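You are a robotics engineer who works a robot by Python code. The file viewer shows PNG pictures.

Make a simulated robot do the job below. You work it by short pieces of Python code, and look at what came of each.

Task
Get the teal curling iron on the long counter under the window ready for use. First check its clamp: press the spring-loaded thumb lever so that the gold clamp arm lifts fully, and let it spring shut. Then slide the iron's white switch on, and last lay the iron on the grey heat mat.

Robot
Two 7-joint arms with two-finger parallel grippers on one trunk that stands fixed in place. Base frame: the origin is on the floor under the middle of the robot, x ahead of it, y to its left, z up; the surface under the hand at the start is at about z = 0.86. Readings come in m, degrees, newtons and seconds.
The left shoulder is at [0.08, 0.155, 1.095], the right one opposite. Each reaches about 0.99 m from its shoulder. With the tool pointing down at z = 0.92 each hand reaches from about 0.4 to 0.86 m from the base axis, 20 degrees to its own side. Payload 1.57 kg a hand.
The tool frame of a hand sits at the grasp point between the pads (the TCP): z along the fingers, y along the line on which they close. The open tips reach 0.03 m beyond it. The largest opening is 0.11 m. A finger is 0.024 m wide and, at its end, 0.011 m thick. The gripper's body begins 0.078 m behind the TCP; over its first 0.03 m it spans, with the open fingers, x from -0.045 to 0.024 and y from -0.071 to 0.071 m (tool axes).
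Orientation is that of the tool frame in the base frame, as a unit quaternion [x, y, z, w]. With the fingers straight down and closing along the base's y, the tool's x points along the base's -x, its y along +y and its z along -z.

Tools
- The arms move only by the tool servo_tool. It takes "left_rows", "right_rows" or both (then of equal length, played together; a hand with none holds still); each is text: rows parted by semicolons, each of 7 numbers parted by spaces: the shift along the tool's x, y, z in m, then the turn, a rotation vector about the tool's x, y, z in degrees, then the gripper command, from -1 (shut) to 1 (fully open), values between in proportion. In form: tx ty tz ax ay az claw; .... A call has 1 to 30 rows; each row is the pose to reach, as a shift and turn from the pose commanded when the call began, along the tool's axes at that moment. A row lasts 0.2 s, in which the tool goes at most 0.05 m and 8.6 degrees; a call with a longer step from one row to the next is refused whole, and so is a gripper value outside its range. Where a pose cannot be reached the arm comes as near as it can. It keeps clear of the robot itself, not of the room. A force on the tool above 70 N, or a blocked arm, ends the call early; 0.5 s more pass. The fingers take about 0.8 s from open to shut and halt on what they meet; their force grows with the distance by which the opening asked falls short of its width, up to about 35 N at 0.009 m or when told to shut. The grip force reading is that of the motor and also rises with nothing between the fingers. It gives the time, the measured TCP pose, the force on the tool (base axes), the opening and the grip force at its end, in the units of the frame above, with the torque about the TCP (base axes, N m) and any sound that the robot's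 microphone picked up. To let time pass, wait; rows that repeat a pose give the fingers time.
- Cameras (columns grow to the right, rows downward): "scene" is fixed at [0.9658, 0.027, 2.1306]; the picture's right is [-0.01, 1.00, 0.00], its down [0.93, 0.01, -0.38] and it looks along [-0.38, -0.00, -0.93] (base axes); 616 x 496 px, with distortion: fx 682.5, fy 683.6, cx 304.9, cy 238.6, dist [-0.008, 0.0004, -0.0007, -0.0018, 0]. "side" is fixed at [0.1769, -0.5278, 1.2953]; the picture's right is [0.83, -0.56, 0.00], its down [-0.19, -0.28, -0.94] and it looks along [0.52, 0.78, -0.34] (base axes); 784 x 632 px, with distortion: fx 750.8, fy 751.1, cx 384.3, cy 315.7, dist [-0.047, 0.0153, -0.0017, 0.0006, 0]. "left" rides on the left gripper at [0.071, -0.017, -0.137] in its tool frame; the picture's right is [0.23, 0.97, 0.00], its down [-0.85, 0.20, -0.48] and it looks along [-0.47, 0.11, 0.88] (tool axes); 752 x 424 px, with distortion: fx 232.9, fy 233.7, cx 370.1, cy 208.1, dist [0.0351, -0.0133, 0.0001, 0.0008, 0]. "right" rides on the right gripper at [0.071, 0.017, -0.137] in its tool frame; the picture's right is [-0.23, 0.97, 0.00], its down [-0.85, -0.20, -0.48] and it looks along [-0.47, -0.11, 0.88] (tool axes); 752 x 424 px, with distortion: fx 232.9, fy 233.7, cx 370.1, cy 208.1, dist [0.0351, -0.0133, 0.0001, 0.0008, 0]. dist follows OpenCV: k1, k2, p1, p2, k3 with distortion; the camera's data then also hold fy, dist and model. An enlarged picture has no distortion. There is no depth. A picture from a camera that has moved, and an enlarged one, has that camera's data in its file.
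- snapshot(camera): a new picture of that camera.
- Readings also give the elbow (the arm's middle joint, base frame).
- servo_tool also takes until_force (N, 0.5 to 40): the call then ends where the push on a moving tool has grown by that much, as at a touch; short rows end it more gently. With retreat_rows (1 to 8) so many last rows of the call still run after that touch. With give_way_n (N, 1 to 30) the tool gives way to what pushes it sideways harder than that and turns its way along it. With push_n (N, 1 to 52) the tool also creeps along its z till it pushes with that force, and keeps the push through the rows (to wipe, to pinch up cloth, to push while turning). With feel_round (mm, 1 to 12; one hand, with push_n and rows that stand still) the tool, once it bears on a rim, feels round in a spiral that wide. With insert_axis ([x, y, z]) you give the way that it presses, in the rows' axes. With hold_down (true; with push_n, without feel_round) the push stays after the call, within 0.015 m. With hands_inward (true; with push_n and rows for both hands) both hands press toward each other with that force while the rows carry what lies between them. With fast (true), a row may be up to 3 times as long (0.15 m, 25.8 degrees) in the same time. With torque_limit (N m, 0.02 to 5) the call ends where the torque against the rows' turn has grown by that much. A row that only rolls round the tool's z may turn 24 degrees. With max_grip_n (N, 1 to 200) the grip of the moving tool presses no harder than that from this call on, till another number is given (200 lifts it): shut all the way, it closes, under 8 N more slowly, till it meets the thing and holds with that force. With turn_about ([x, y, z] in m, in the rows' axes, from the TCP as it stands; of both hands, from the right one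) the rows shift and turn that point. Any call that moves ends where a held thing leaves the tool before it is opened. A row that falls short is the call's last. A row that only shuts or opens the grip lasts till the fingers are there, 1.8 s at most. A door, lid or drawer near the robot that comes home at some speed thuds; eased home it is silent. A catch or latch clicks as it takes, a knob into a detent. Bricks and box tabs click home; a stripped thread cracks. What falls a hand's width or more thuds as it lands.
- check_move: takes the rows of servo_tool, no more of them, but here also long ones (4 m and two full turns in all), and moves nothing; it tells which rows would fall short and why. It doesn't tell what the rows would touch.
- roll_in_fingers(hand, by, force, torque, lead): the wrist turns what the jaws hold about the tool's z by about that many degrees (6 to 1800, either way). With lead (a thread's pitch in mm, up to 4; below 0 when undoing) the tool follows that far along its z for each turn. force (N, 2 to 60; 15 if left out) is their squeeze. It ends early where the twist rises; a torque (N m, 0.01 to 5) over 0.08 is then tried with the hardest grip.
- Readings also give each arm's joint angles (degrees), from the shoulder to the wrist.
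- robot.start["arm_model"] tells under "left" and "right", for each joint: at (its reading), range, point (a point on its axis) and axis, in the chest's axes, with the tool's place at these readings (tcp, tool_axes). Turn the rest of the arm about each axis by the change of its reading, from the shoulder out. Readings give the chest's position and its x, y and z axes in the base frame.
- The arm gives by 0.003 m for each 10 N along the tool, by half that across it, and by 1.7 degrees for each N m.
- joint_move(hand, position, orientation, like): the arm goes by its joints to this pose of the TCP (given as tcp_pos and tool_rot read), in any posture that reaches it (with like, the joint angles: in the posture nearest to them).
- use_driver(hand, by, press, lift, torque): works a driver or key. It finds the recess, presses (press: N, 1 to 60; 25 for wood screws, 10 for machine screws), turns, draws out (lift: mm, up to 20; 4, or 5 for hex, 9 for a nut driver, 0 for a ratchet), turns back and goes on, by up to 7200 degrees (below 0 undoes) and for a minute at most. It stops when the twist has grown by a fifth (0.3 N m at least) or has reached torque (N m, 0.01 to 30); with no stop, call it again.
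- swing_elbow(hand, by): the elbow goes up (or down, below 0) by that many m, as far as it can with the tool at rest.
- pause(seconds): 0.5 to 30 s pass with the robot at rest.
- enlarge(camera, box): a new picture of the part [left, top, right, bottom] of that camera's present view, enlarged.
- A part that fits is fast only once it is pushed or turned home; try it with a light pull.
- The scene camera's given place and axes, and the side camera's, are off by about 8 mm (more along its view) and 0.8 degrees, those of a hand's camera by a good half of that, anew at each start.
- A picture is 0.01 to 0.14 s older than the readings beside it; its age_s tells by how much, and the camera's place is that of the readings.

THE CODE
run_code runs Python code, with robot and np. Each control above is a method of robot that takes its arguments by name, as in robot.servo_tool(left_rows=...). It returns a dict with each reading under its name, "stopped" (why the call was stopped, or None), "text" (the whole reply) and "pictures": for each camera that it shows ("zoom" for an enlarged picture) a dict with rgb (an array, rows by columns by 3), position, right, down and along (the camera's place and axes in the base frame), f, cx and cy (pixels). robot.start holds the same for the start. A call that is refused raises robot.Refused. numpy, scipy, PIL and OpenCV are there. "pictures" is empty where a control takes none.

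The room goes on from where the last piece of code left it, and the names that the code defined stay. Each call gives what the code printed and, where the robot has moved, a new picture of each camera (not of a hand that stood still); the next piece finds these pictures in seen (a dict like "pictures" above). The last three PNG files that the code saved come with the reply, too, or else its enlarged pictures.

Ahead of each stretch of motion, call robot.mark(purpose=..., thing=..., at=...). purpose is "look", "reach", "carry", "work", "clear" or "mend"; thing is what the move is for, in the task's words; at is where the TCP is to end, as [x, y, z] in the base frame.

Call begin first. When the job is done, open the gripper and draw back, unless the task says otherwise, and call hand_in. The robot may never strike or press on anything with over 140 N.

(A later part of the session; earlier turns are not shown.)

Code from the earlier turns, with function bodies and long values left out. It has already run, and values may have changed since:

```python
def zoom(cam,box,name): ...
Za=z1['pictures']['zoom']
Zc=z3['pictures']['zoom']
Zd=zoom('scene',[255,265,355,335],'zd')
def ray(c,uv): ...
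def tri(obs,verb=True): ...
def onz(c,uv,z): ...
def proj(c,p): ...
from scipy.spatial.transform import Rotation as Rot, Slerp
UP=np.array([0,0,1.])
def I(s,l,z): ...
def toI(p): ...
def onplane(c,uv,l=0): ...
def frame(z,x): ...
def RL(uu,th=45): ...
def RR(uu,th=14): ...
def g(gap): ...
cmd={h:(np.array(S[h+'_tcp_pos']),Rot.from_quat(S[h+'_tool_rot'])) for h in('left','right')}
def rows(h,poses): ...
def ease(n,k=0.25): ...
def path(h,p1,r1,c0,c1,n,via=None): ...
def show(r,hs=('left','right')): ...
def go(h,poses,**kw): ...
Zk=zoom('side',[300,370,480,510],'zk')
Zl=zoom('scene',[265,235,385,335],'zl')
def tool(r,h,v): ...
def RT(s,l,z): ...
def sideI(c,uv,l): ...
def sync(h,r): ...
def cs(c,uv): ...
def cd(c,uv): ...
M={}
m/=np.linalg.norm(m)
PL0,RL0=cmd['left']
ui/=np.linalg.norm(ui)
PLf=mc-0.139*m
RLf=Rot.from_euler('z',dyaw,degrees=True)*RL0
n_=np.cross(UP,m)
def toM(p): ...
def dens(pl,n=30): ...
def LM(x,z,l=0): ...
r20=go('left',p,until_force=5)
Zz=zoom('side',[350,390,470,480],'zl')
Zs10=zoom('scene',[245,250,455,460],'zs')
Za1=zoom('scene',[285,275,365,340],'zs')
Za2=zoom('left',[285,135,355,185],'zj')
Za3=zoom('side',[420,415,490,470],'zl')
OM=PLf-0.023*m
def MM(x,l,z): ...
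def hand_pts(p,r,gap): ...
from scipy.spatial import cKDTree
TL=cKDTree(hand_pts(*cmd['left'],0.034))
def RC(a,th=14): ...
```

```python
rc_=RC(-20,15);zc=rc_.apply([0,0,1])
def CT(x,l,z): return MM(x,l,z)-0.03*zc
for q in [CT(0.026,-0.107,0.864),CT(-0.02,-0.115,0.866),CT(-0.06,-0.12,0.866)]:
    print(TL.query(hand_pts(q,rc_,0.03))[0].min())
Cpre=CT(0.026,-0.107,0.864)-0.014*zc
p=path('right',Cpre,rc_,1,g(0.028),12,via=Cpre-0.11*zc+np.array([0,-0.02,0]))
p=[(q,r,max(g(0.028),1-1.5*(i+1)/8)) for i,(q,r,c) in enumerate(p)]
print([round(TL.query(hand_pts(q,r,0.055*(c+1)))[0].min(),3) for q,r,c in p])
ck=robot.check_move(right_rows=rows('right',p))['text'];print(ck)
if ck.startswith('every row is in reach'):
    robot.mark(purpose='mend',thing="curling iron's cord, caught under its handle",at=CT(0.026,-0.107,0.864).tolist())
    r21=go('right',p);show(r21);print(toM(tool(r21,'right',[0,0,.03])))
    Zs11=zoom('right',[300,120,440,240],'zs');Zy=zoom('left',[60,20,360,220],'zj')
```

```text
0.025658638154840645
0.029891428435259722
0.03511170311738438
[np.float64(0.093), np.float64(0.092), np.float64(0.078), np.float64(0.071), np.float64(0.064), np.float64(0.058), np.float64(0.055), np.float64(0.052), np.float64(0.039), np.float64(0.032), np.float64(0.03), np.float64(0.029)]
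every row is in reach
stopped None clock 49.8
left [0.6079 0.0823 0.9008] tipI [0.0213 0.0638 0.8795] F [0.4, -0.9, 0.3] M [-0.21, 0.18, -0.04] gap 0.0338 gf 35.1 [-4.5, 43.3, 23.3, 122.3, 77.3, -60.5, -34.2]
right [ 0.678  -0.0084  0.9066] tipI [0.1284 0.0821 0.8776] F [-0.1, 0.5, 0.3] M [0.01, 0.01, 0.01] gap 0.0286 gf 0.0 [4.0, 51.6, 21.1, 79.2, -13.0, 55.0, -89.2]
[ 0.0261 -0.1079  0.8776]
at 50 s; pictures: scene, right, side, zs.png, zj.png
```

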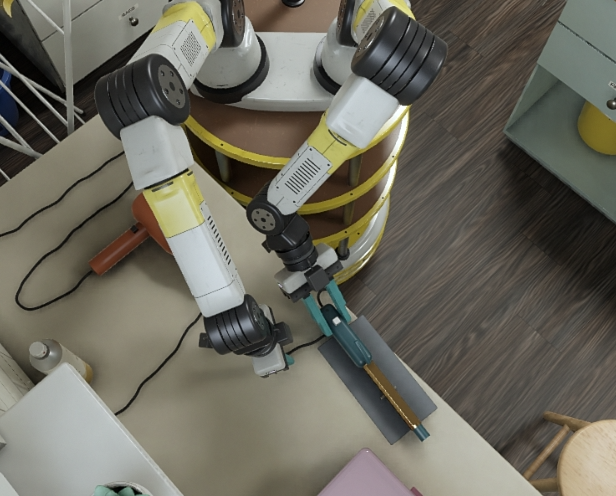

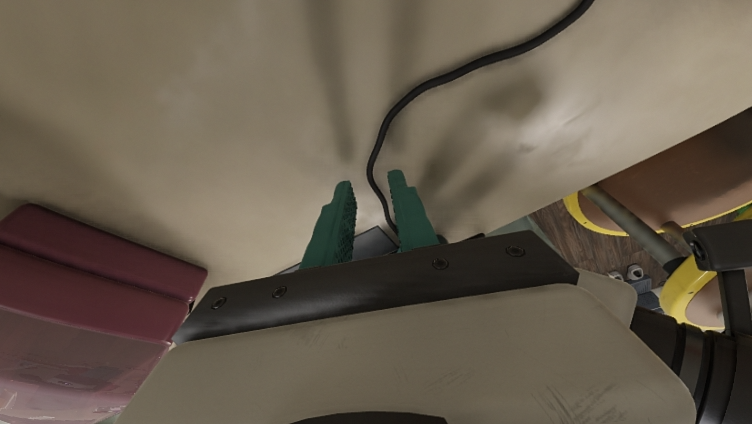

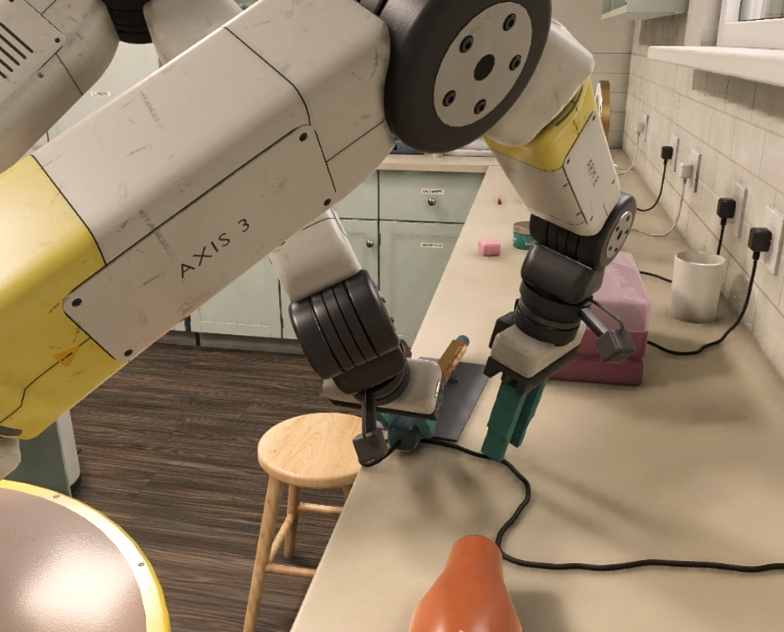

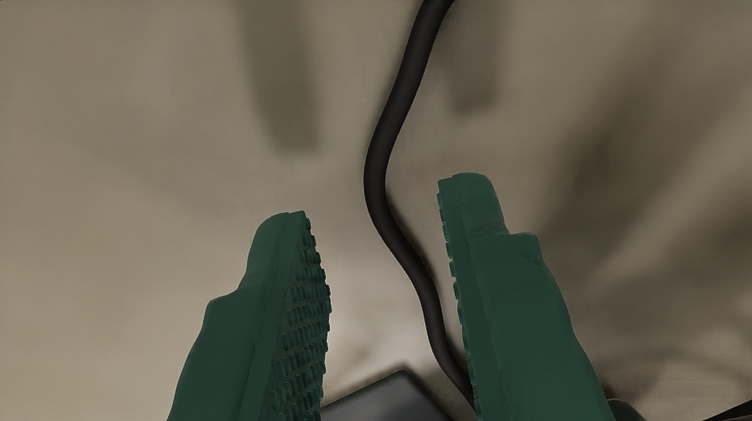

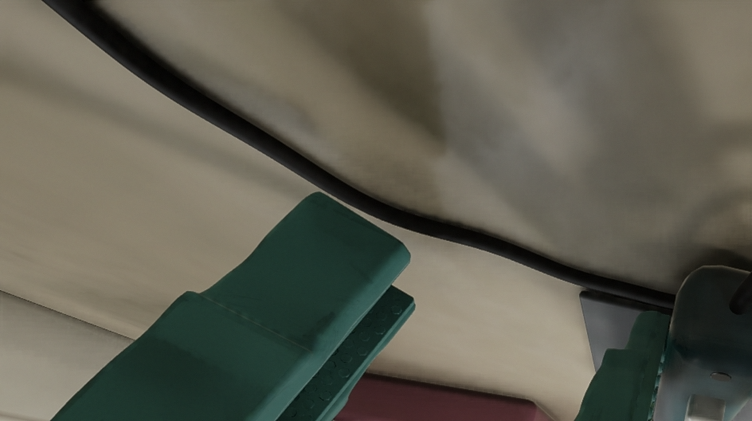

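```python
sync('right',r21);p0,r0=cmd['right']
p=[(p0+d*zc,r0,g(0.024)) for d in (0.005,0.009,0.012,0.0135,0.015,0.0165)]
r22=go('right',p,until_force=2.5);show(r22,('right',));print(toM(tool(r22,'right',[0,0,.03])))
sync('right',r22);p0,r0=cmd['right']
r23=go('right',[(p0,r0,-1)],max_grip_n=12);show(r23);print(toM(tool(r23,'right',[0,0,.03])))
Zs11=zoom('right',[300,120,440,240],'zs');Zy=zoom('left',[60,20,360,220],'zj')
```

```text
stopped stopped in row 6 (right hand): the force on the tool changed by as much as was asked; the commanded pose now lies on the row's line, as far along as the tool got clock 51.8
right [ 0.678  -0.0066  0.8914] tipI [0.1267 0.0828 0.8624] F [0.2, 0.5, 0.0] M [-0.02, -0.03, -0.01] gap 0.0242 gf 0.0 [3.9, 52.7, 20.9, 79.7, -13.3, 53.5, -89.1]
[ 0.0273 -0.1066  0.8624]
stopped None clock 53.9
left [0.6078 0.0821 0.9007] tipI [0.0213 0.0636 0.8795] F [0.6, 0.8, -0.8] M [-0.15, 0.19, -0.04] gap 0.0338 gf 34.3 [-4.6, 43.3, 23.2, 122.3, 77.4, -60.7, -34.2]
right [ 0.6782 -0.0068  0.8917] tipI [0.1269 0.0827 0.8627] F [1.2, -0.7, 0.2] M [-0.01, -0.02, -0.04] gap 0.0045 gf 14.6 [3.9, 52.8, 20.9, 79.4, -13.3, 53.9, -89.1]
[ 0.0271 -0.1067  0.8627]
at 54 s; pictures: scene, right, side, zs.png, zj.png
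```

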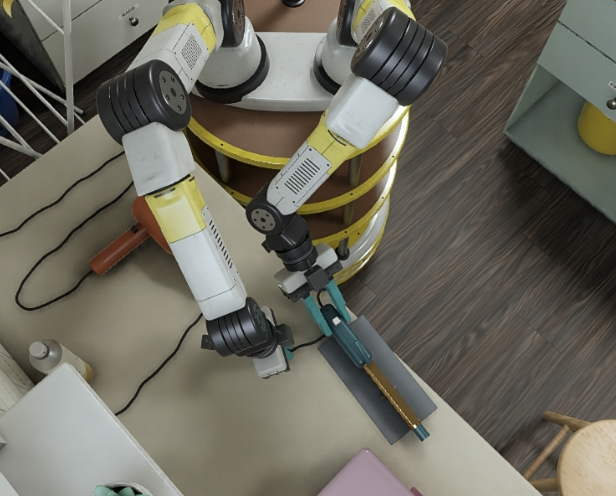

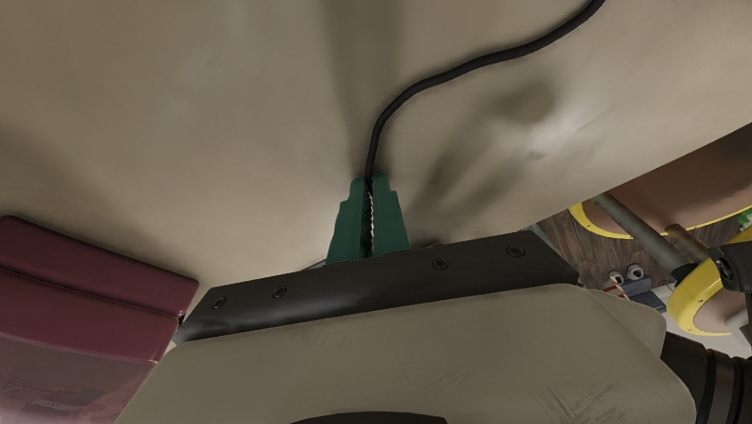

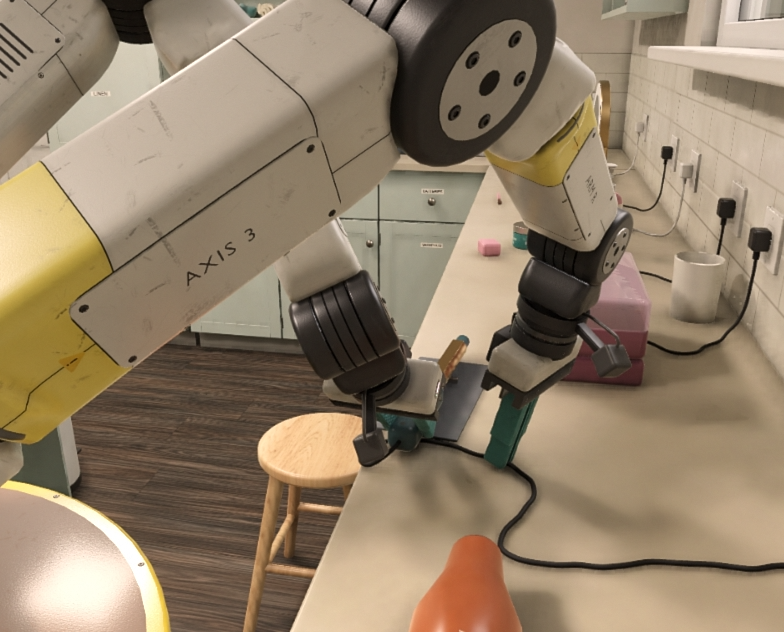

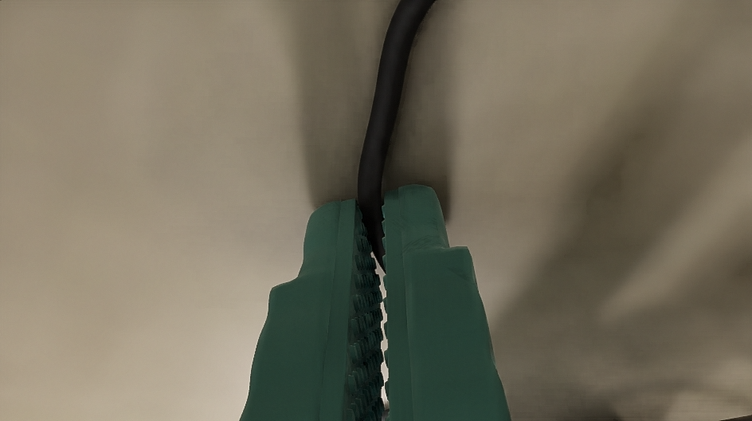

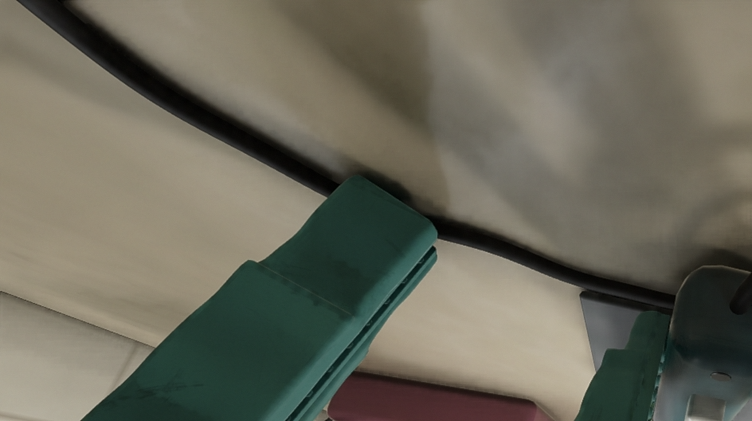

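```python
sync('left',r23);sync('right',r23)
pl0,rl0=cmd['left'];pr0,rr0=cmd['right'];tip0=tool(r23,'right',[0,0,.03])
tip1=MM(-0.058,-0.118,0.866)
pl=[(pl0+0.004*UP,rl0,-1),(pl0+0.008*UP+0.001*m,rl0,-1)];pr=[(pr0+0.001*UP,rr0,-1),(pr0+0.003*UP,rr0,-1)]
for t in ease(9):
    r=Rot.from_euler('z',16*t,degrees=True)*rr0
    tp=(tip0+0.003*UP)*(1-t)+tip1*t
    pr.append((tp-r.apply([0,0,.03]),r,-1));pl.append((pl0+0.008*UP+(0.001+0.011*t)*m,rl0,-1))
print([round(cKDTree(hand_pts(a[0],a[1],0.034)).query(hand_pts(b[0],b[1],0.005))[0].min(),3) for a,b in zip(pl,pr)])
ck=robot.check_move(left_rows=rows('left',pl),right_rows=rows('right',pr))['text'];print(ck)
if ck.startswith('every row is in reach'):
    robot.mark(purpose='mend',thing="curling iron's cord, caught under its handle",at=pr[-1][0].tolist())
    r24=robot.servo_tool(left_rows=rows('left',pl),right_rows=rows('right',pr));show(r24);print(toM(r24['left_tcp_pos']),toM(tool(r24,'right',[0,0,.03])))
    Zy=zoom('left',[200,30,500,210],'zj');Zz=zoom('side',[330,380,530,520],'zl');Zs10=zoom('scene',[245,250,455,460],'zs')
```

```text
[np.float64(0.026), np.float64(0.026), np.float64(0.027), np.float64(0.028), np.float64(0.027), np.float64(0.029), np.float64(0.031), np.float64(0.033), np.float64(0.036), np.float64(0.038), np.float64(0.039)]
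every row is in reach
stopped None clock 56.3
left [0.6177 0.0892 0.9079] tipI [0.0177 0.0753 0.8866] F [-0.2, 0.5, -3.6] M [-0.19, 0.28, -0.02] gap 0.0338 gf 34.6 [-3.8, 42.3, 23.0, 121.2, 78.1, -59.4, -36.6]
right [ 0.6192 -0.0661  0.8941] tipI [0.1651 0.0059 0.8651] F [0.3, 1.1, -1.3] M [0.03, -0.01, -0.01] gap 0.0045 gf 14.0 [12.3, 46.9, 24.7, 91.7, -17.0, 53.3, -105.2]
[ 0.0348 -0.0011  0.9079] [-0.0579 -0.1176  0.8651]
at 56 s; pictures: scene, right, left, side, zj.png, zl.png, zs.png
```

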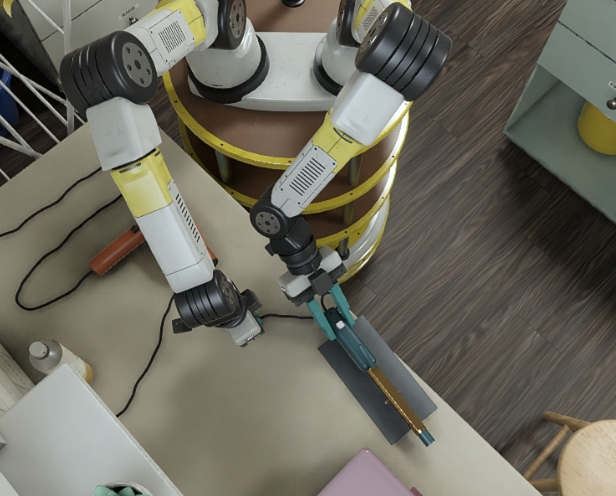

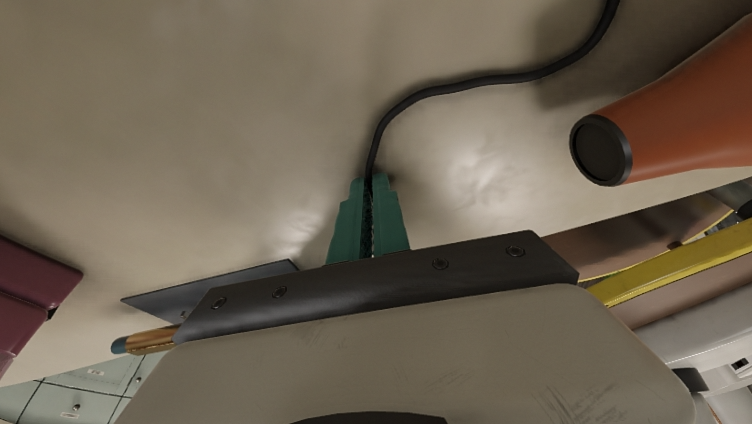

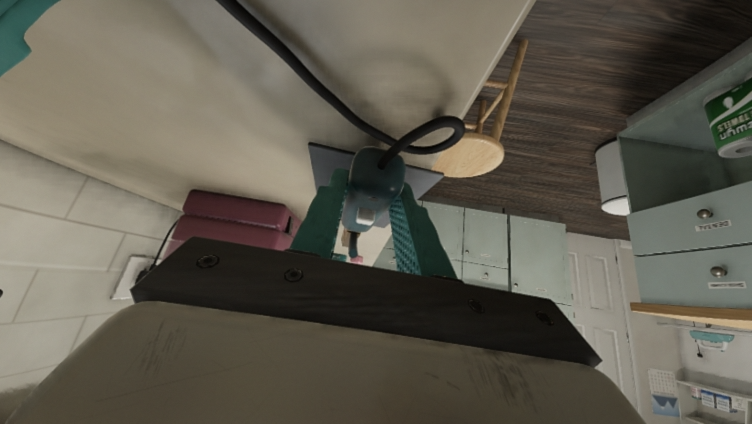

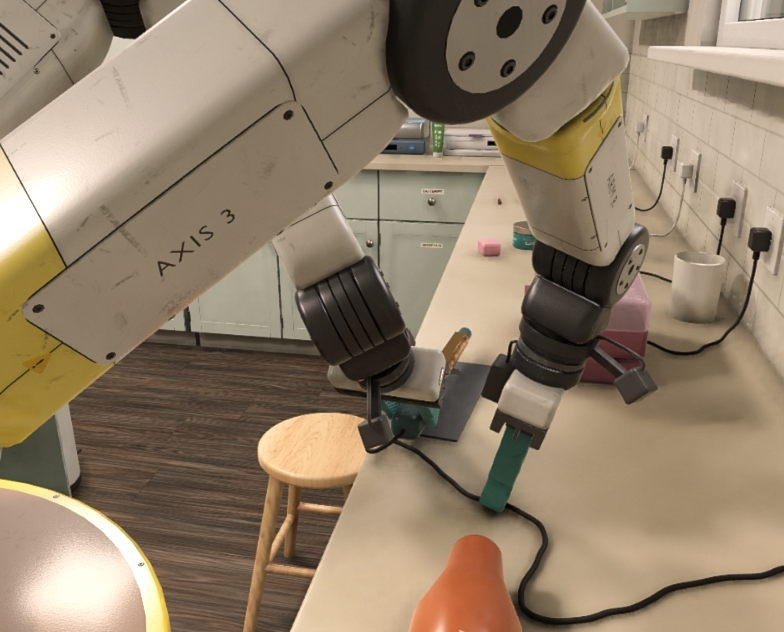

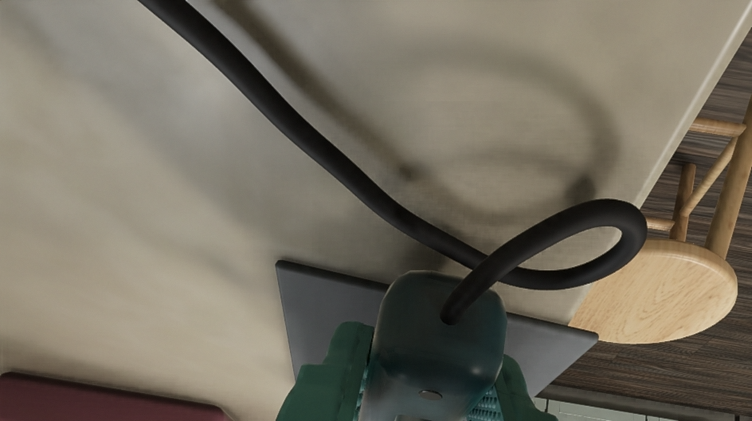

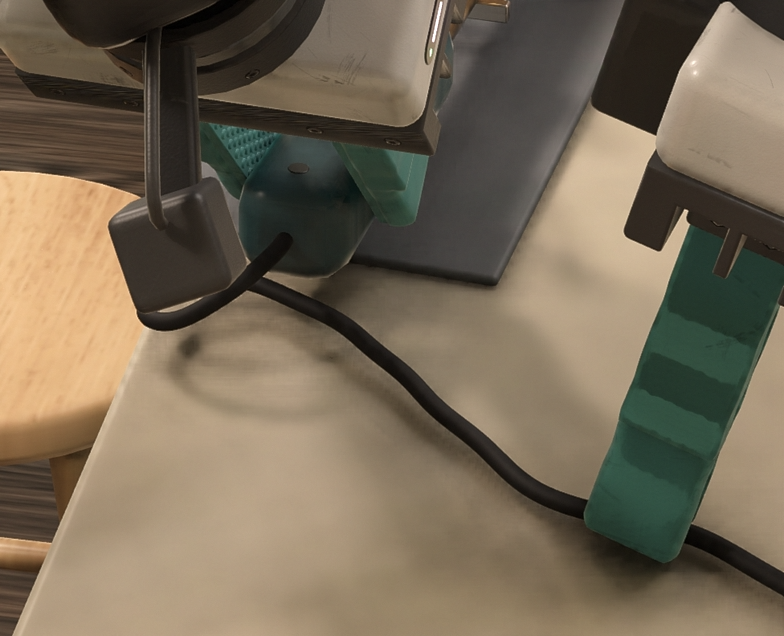

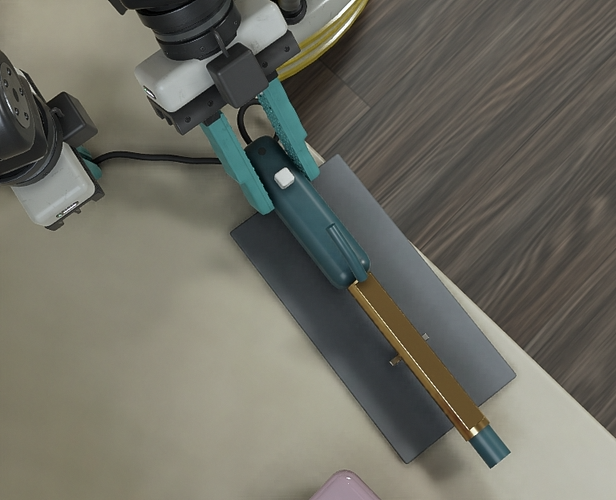

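```python
sidec=dens([(255,285),(290,300),(335,319),(370,347),(410,380),(440,412),(480,442),(520,480),(560,503)])
for uv in [(218,161),(180,159),(140,156)]:
    best=min((tri([cs(Zs10,uv),cd(Zz,tuple(q))]) for q in sidec),key=lambda t:t[1][0]);print(uv,toM(best[0]),best[1])
for uv in [(390,212),(440,240),(480,260),(520,277),(560,280),(600,268)]:
    print(uv,toM(onz(Zy,uv,0.866)),toM(onz(Zy,uv,0.870)))
print('nozzle',toM(tri([cs(Za,(124,85)),(seen['right'],(600,150))])[0]))
```

```text
(218, 161) [ 0.0003 -0.0277  0.8671] [0. 0.]
(180, 159) [-0.0196 -0.0509  0.8662] [0.1 0.1]
(140, 156) [-0.041  -0.0752  0.8659] [0.1 0.1]
(390, 212) [ 0.0091 -0.02    0.866 ] [ 0.0037 -0.0199  0.87  ]
(440, 240) [ 0.0156 -0.0057  0.866 ] [ 0.0099 -0.0062  0.87  ]
(480, 260) [0.0202 0.0067 0.866 ] [0.0143 0.0056 0.87  ]
(520, 277) [0.0238 0.0195 0.866 ] [0.0176 0.0179 0.87  ]
(560, 280) [0.0206 0.0303 0.866 ] [0.0146 0.0282 0.87  ]
(600, 268) [0.0109 0.0376 0.866 ] [0.0053 0.0351 0.87  ]
nozzle [-0.19   -0.1288  0.9014]
at 56 s; pictures: none, as the robot has not moved
```

```python
sync('left',r24);sync('right',r24)
pr0,rr0=cmd['right']
p=[(pr0+t*(-0.022*m-0.003*n_),rr0,-1) for t in ease(4)]
robot.mark(purpose='mend',thing="curling iron's cord, caught under its handle",at=p[-1][0].tolist())
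r25=go('right',p);show(r25)
sync('left',r25)
wp=[(0.012,0.9045),(0.012,0.9015),(0.012,0.8995),(0.012,0.898),(0.012,0.8965),(0.012,0.895),(0.012,0.8935)]
p=[(LM(x,z),RLf,-1) for x,z in wp]
robot.mark(purpose='carry',thing='teal curling iron onto the grey heat mat',at=LM(0.012,0.8985).tolist())
r26=go('left',p,until_force=5);show(r26);print(toM(r26['left_tcp_pos']))
print('pitch',np.degrees(np.arcsin(Rot.from_quat(r26['left_tool_rot']).apply(RL0.inv().apply(ui))[2])))
Zy=zoom('left',[200,30,500,210],'zj');Zz=zoom('side',[350,390,470,480],'zl');Za1=zoom('scene',[285,275,365,340],'zs')
```

```text
stopped None clock 57.4
left [0.6177 0.0891 0.908 ] tipI [0.0178 0.0752 0.8867] F [0.1, -1.6, -3.0] M [-0.22, 0.21, -0.03] gap 0.0338 gf 34.7 [-3.8, 42.3, 23.0, 121.2, 78.1, -59.4, -36.6]
right [ 0.6043 -0.0822  0.8948] tipI [ 0.1757 -0.0132  0.8658] F [-0.5, -0.1, 0.4] M [0.06, 0.0, -0.05] gap 0.0045 gf 14.0 [14.4, 44.9, 24.9, 95.4, -16.9, 51.7, -106.2]
stopped stopped in row 5 (left hand): the force on the tool changed by as much as was asked; the commanded pose now lies on the row's line, as far along as the tool got clock 59.0
left [0.6175 0.0902 0.8983] tipI [0.0166 0.0753 0.877 ] F [-0.3, 0.6, -0.3] M [-0.1, 0.22, 0.03] gap 0.0338 gf 34.5 [-3.9, 43.5, 22.4, 121.2, 76.8, -59.6, -35.3]
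right [ 0.6044 -0.082   0.8948] tipI [ 0.1755 -0.0131  0.8658] F [-0.8, -0.3, -0.1] M [-0.02, 0.01, -0.01] gap 0.0045 gf 14.1 [14.3, 44.9, 24.8, 95.3, -16.9, 51.8, -106.2]
[ 0.0352 -0.0002  0.8983]
pitch 0.14867531119309416
at 59 s; pictures: scene, right, left, side, zj.png, zl.png, zs.png
```

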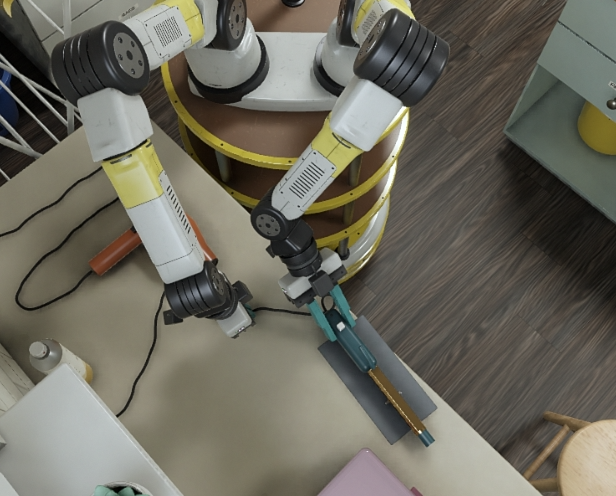

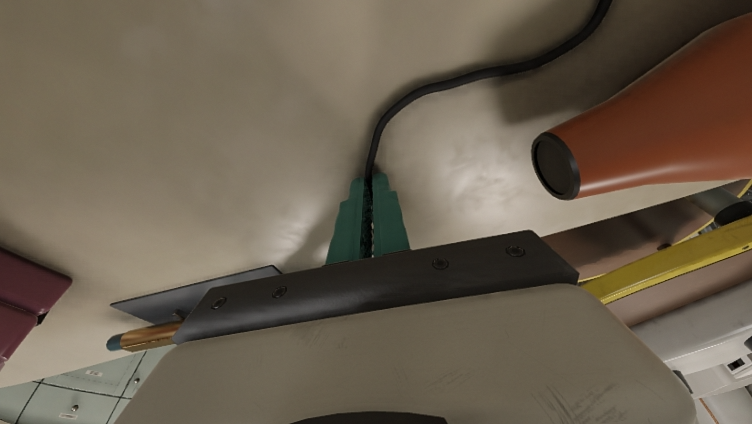

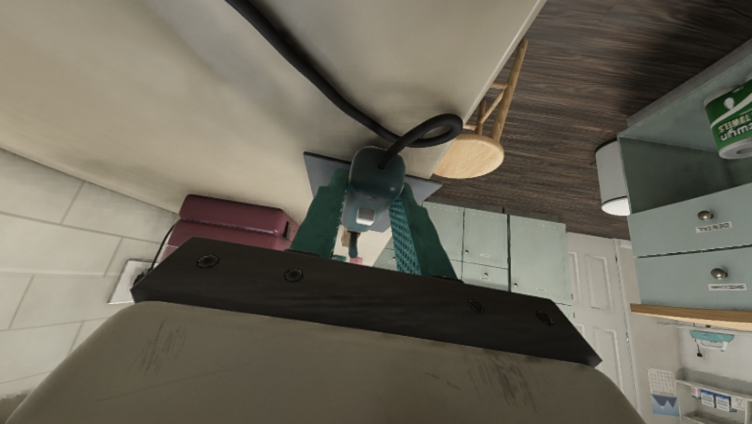

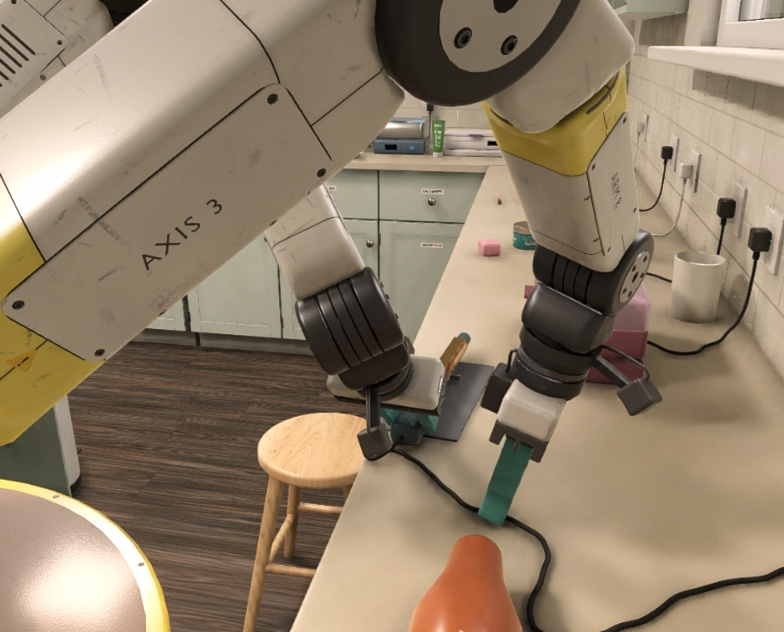

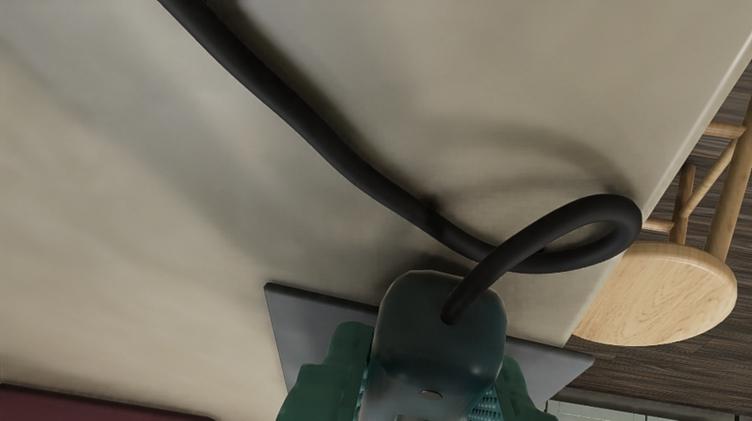

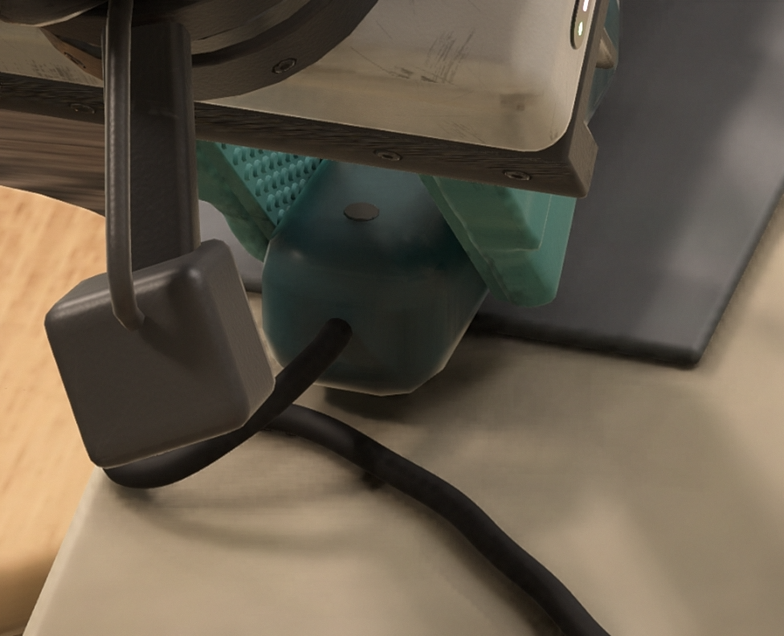

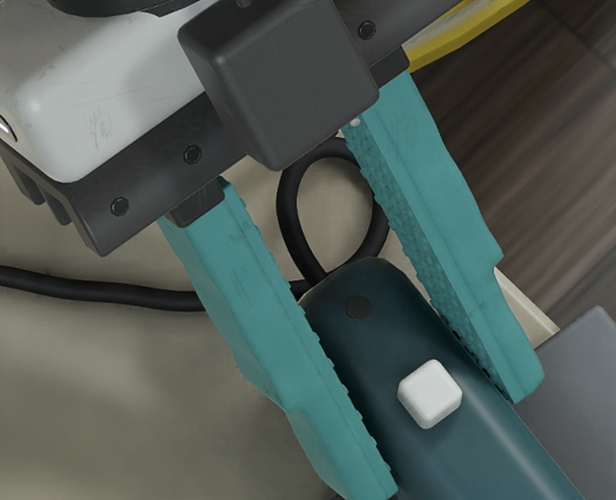

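```python
sync('left',r26);sync('right',r26)
pr0,rr0=cmd['right'];zr0=rr0.apply([0,0,1])
Re=np.array([0.57,-0.21,1.08]);rre=RR(np.array([0.0,-1,0]),0)
pR=[(pr0,rr0,g(0.026))]+path('right',Re,rre,g(0.026),1,9,via=pr0-0.15*zr0)
pl0,rl0=cmd['left'];zl0=rl0.apply([0,0,1])
Le=np.array([0.53,0.13,1.07]);rle=RL(np.array([0.97,0.24,0]),25)
pL=[(pl0,rl0,g(0.062))]+path('left',Le,rle,g(0.062),1,9,via=pl0-0.07*zl0+0.07*UP)
ck=robot.check_move(right_rows=rows('right',pR))['text'];print(ck)
if ck.startswith('every row is in reach'):
    robot.mark(purpose='clear',thing="curling iron's cord",at=Re.tolist())
    r27=go('right',pR,max_grip_n=200);show(r27)
    sync('left',r27)
    ck=robot.check_move(left_rows=rows('left',pL))['text'];print(ck)
    if ck.startswith('every row is in reach') and r27['stopped'] is None:
        pL[0]=(cmd['left'][0],cmd['left'][1],g(0.062))
        robot.mark(purpose='clear',thing='teal curling iron',at=Le.tolist())
        r28=go('left',pL);show(r28);print(r28['text'][-150:])
Zf1=zoom('scene',[245,250,455,460],'zs');Zf2=zoom('side',[340,320,540,480],'zl');Zf3=zoom('left',[230,120,430,260],'zj')
```

```text
every row is in reach
stopped None clock 61.8
left [0.6173 0.0899 0.8983] tipI [0.0168 0.075  0.877 ] F [-0.4, 0.8, 1.1] M [-0.1, 0.22, -0.03] gap 0.0338 gf 34.6 [-3.9, 43.5, 22.4, 121.1, 76.9, -59.5, -35.4]
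right [ 0.5697 -0.2111  1.0794] tipI [ 0.2947 -0.0843  1.0494] F [-0.4, -0.9, 0.1] M [0.0, 0.0, -0.02] gap 0.1077 gf 0.1 [14.9, 18.6, 16.0, 99.2, -15.8, 63.5, -82.8]
every row is in reach
stopped None clock 64.6
left [0.5284 0.1325 1.0704] tipI [-0.0433 -0.0032  1.0433] F [-0.6, 0.3, -0.2] M [-0.04, 0.0, 0.01] gap 0.1086 gf 0.1 [22.5, 5.0, 36.8, 127.4, 137.5, -34.1, -121.7]
right [ 0.5701 -0.211   1.0794] tipI [ 0.2947 -0.084   1.0494] F [0.5, 0.3, -0.4] M [-0.02, -0.03, 0.03] gap 0.1077 gf 0.0 [14.8, 18.9, 15.9, 98.9, -15.8, 63.8, -82.4]
l's z of: [50.0, -300.0]
chest position: [0.0813, 0.0001, 1.0953]
chest axes: [[1.0, -0.0001, -0.0027], [0.0001, 1.0, 0.0002], [0.0027, -0.0002, 1.0]]
at 65 s; pictures: scene, right, left, side, zs.png, zl.png, zj.png
```

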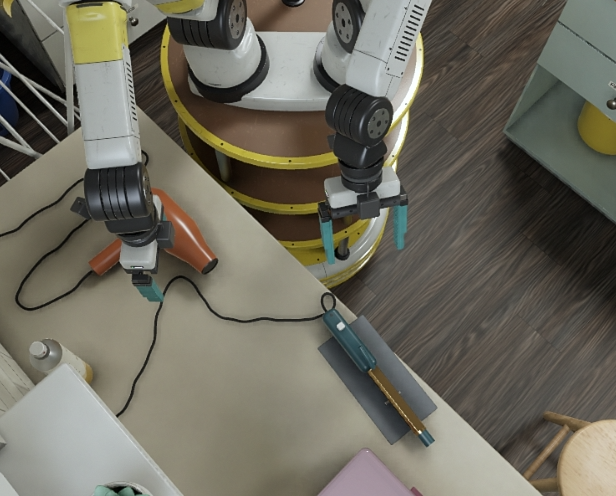

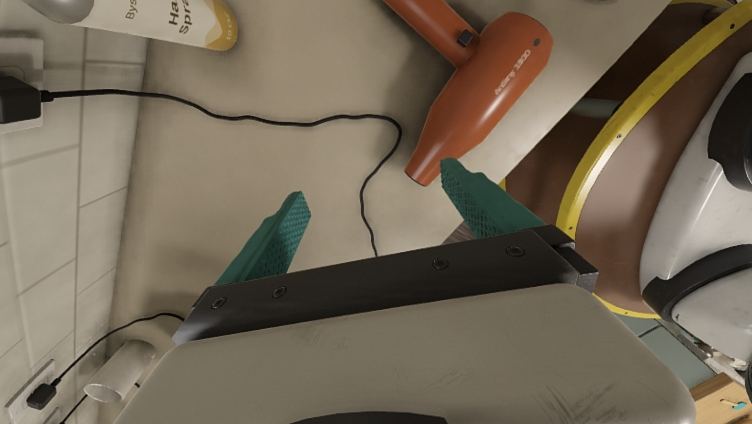

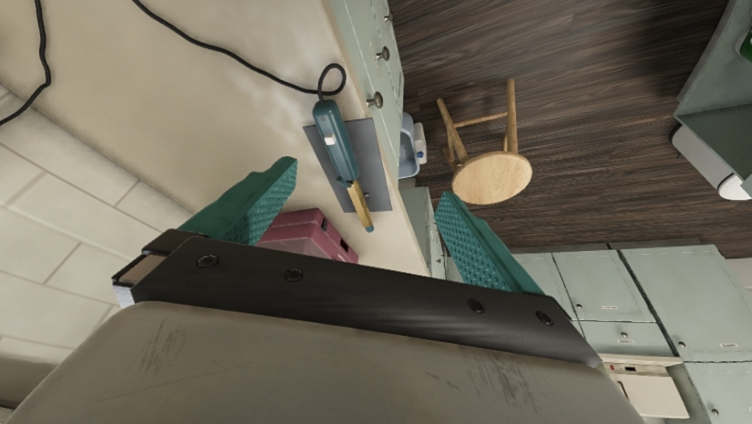

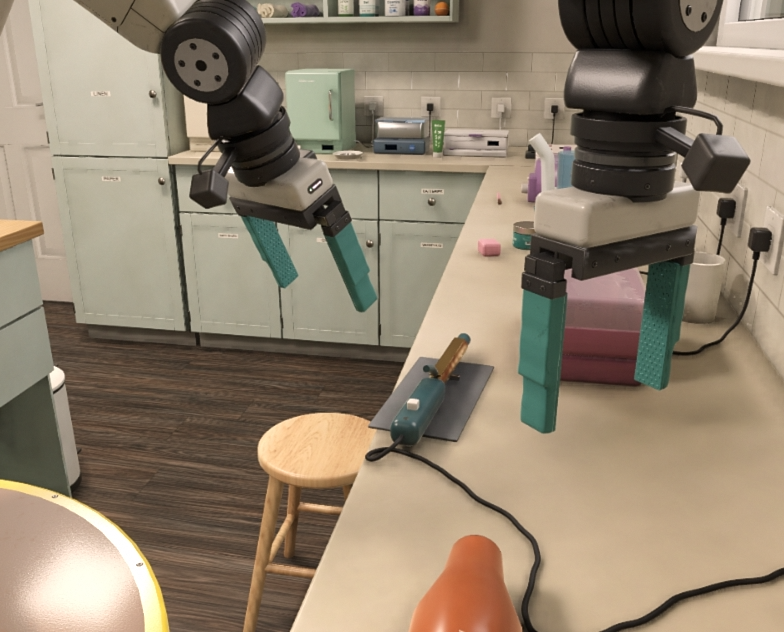

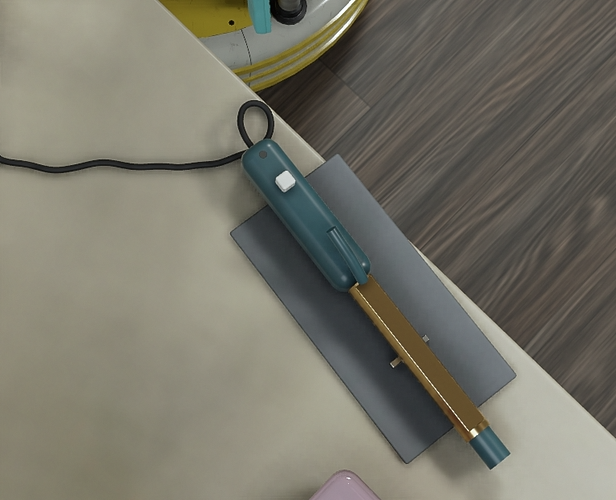

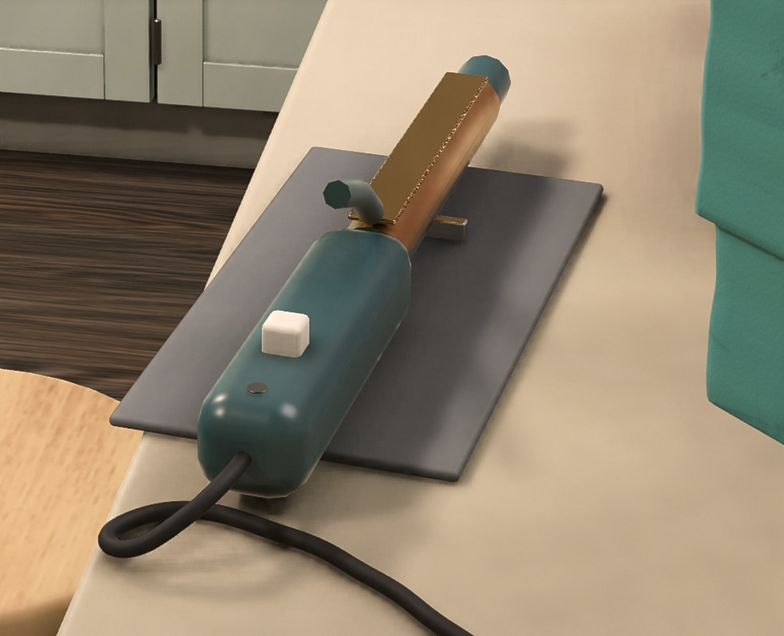

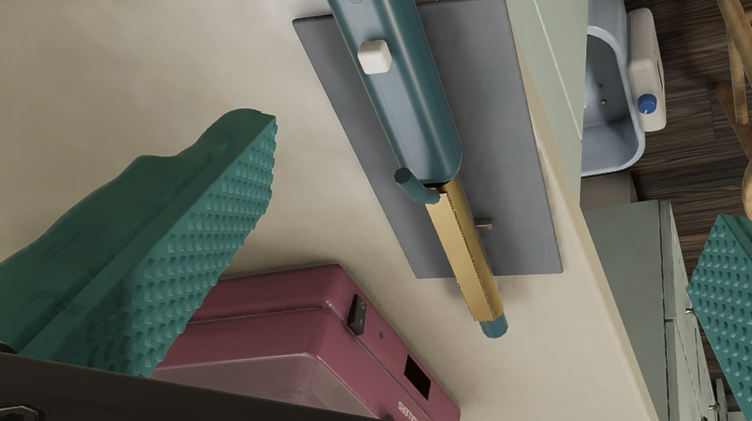

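Request:
hand_in()

```text
Handed in.
```

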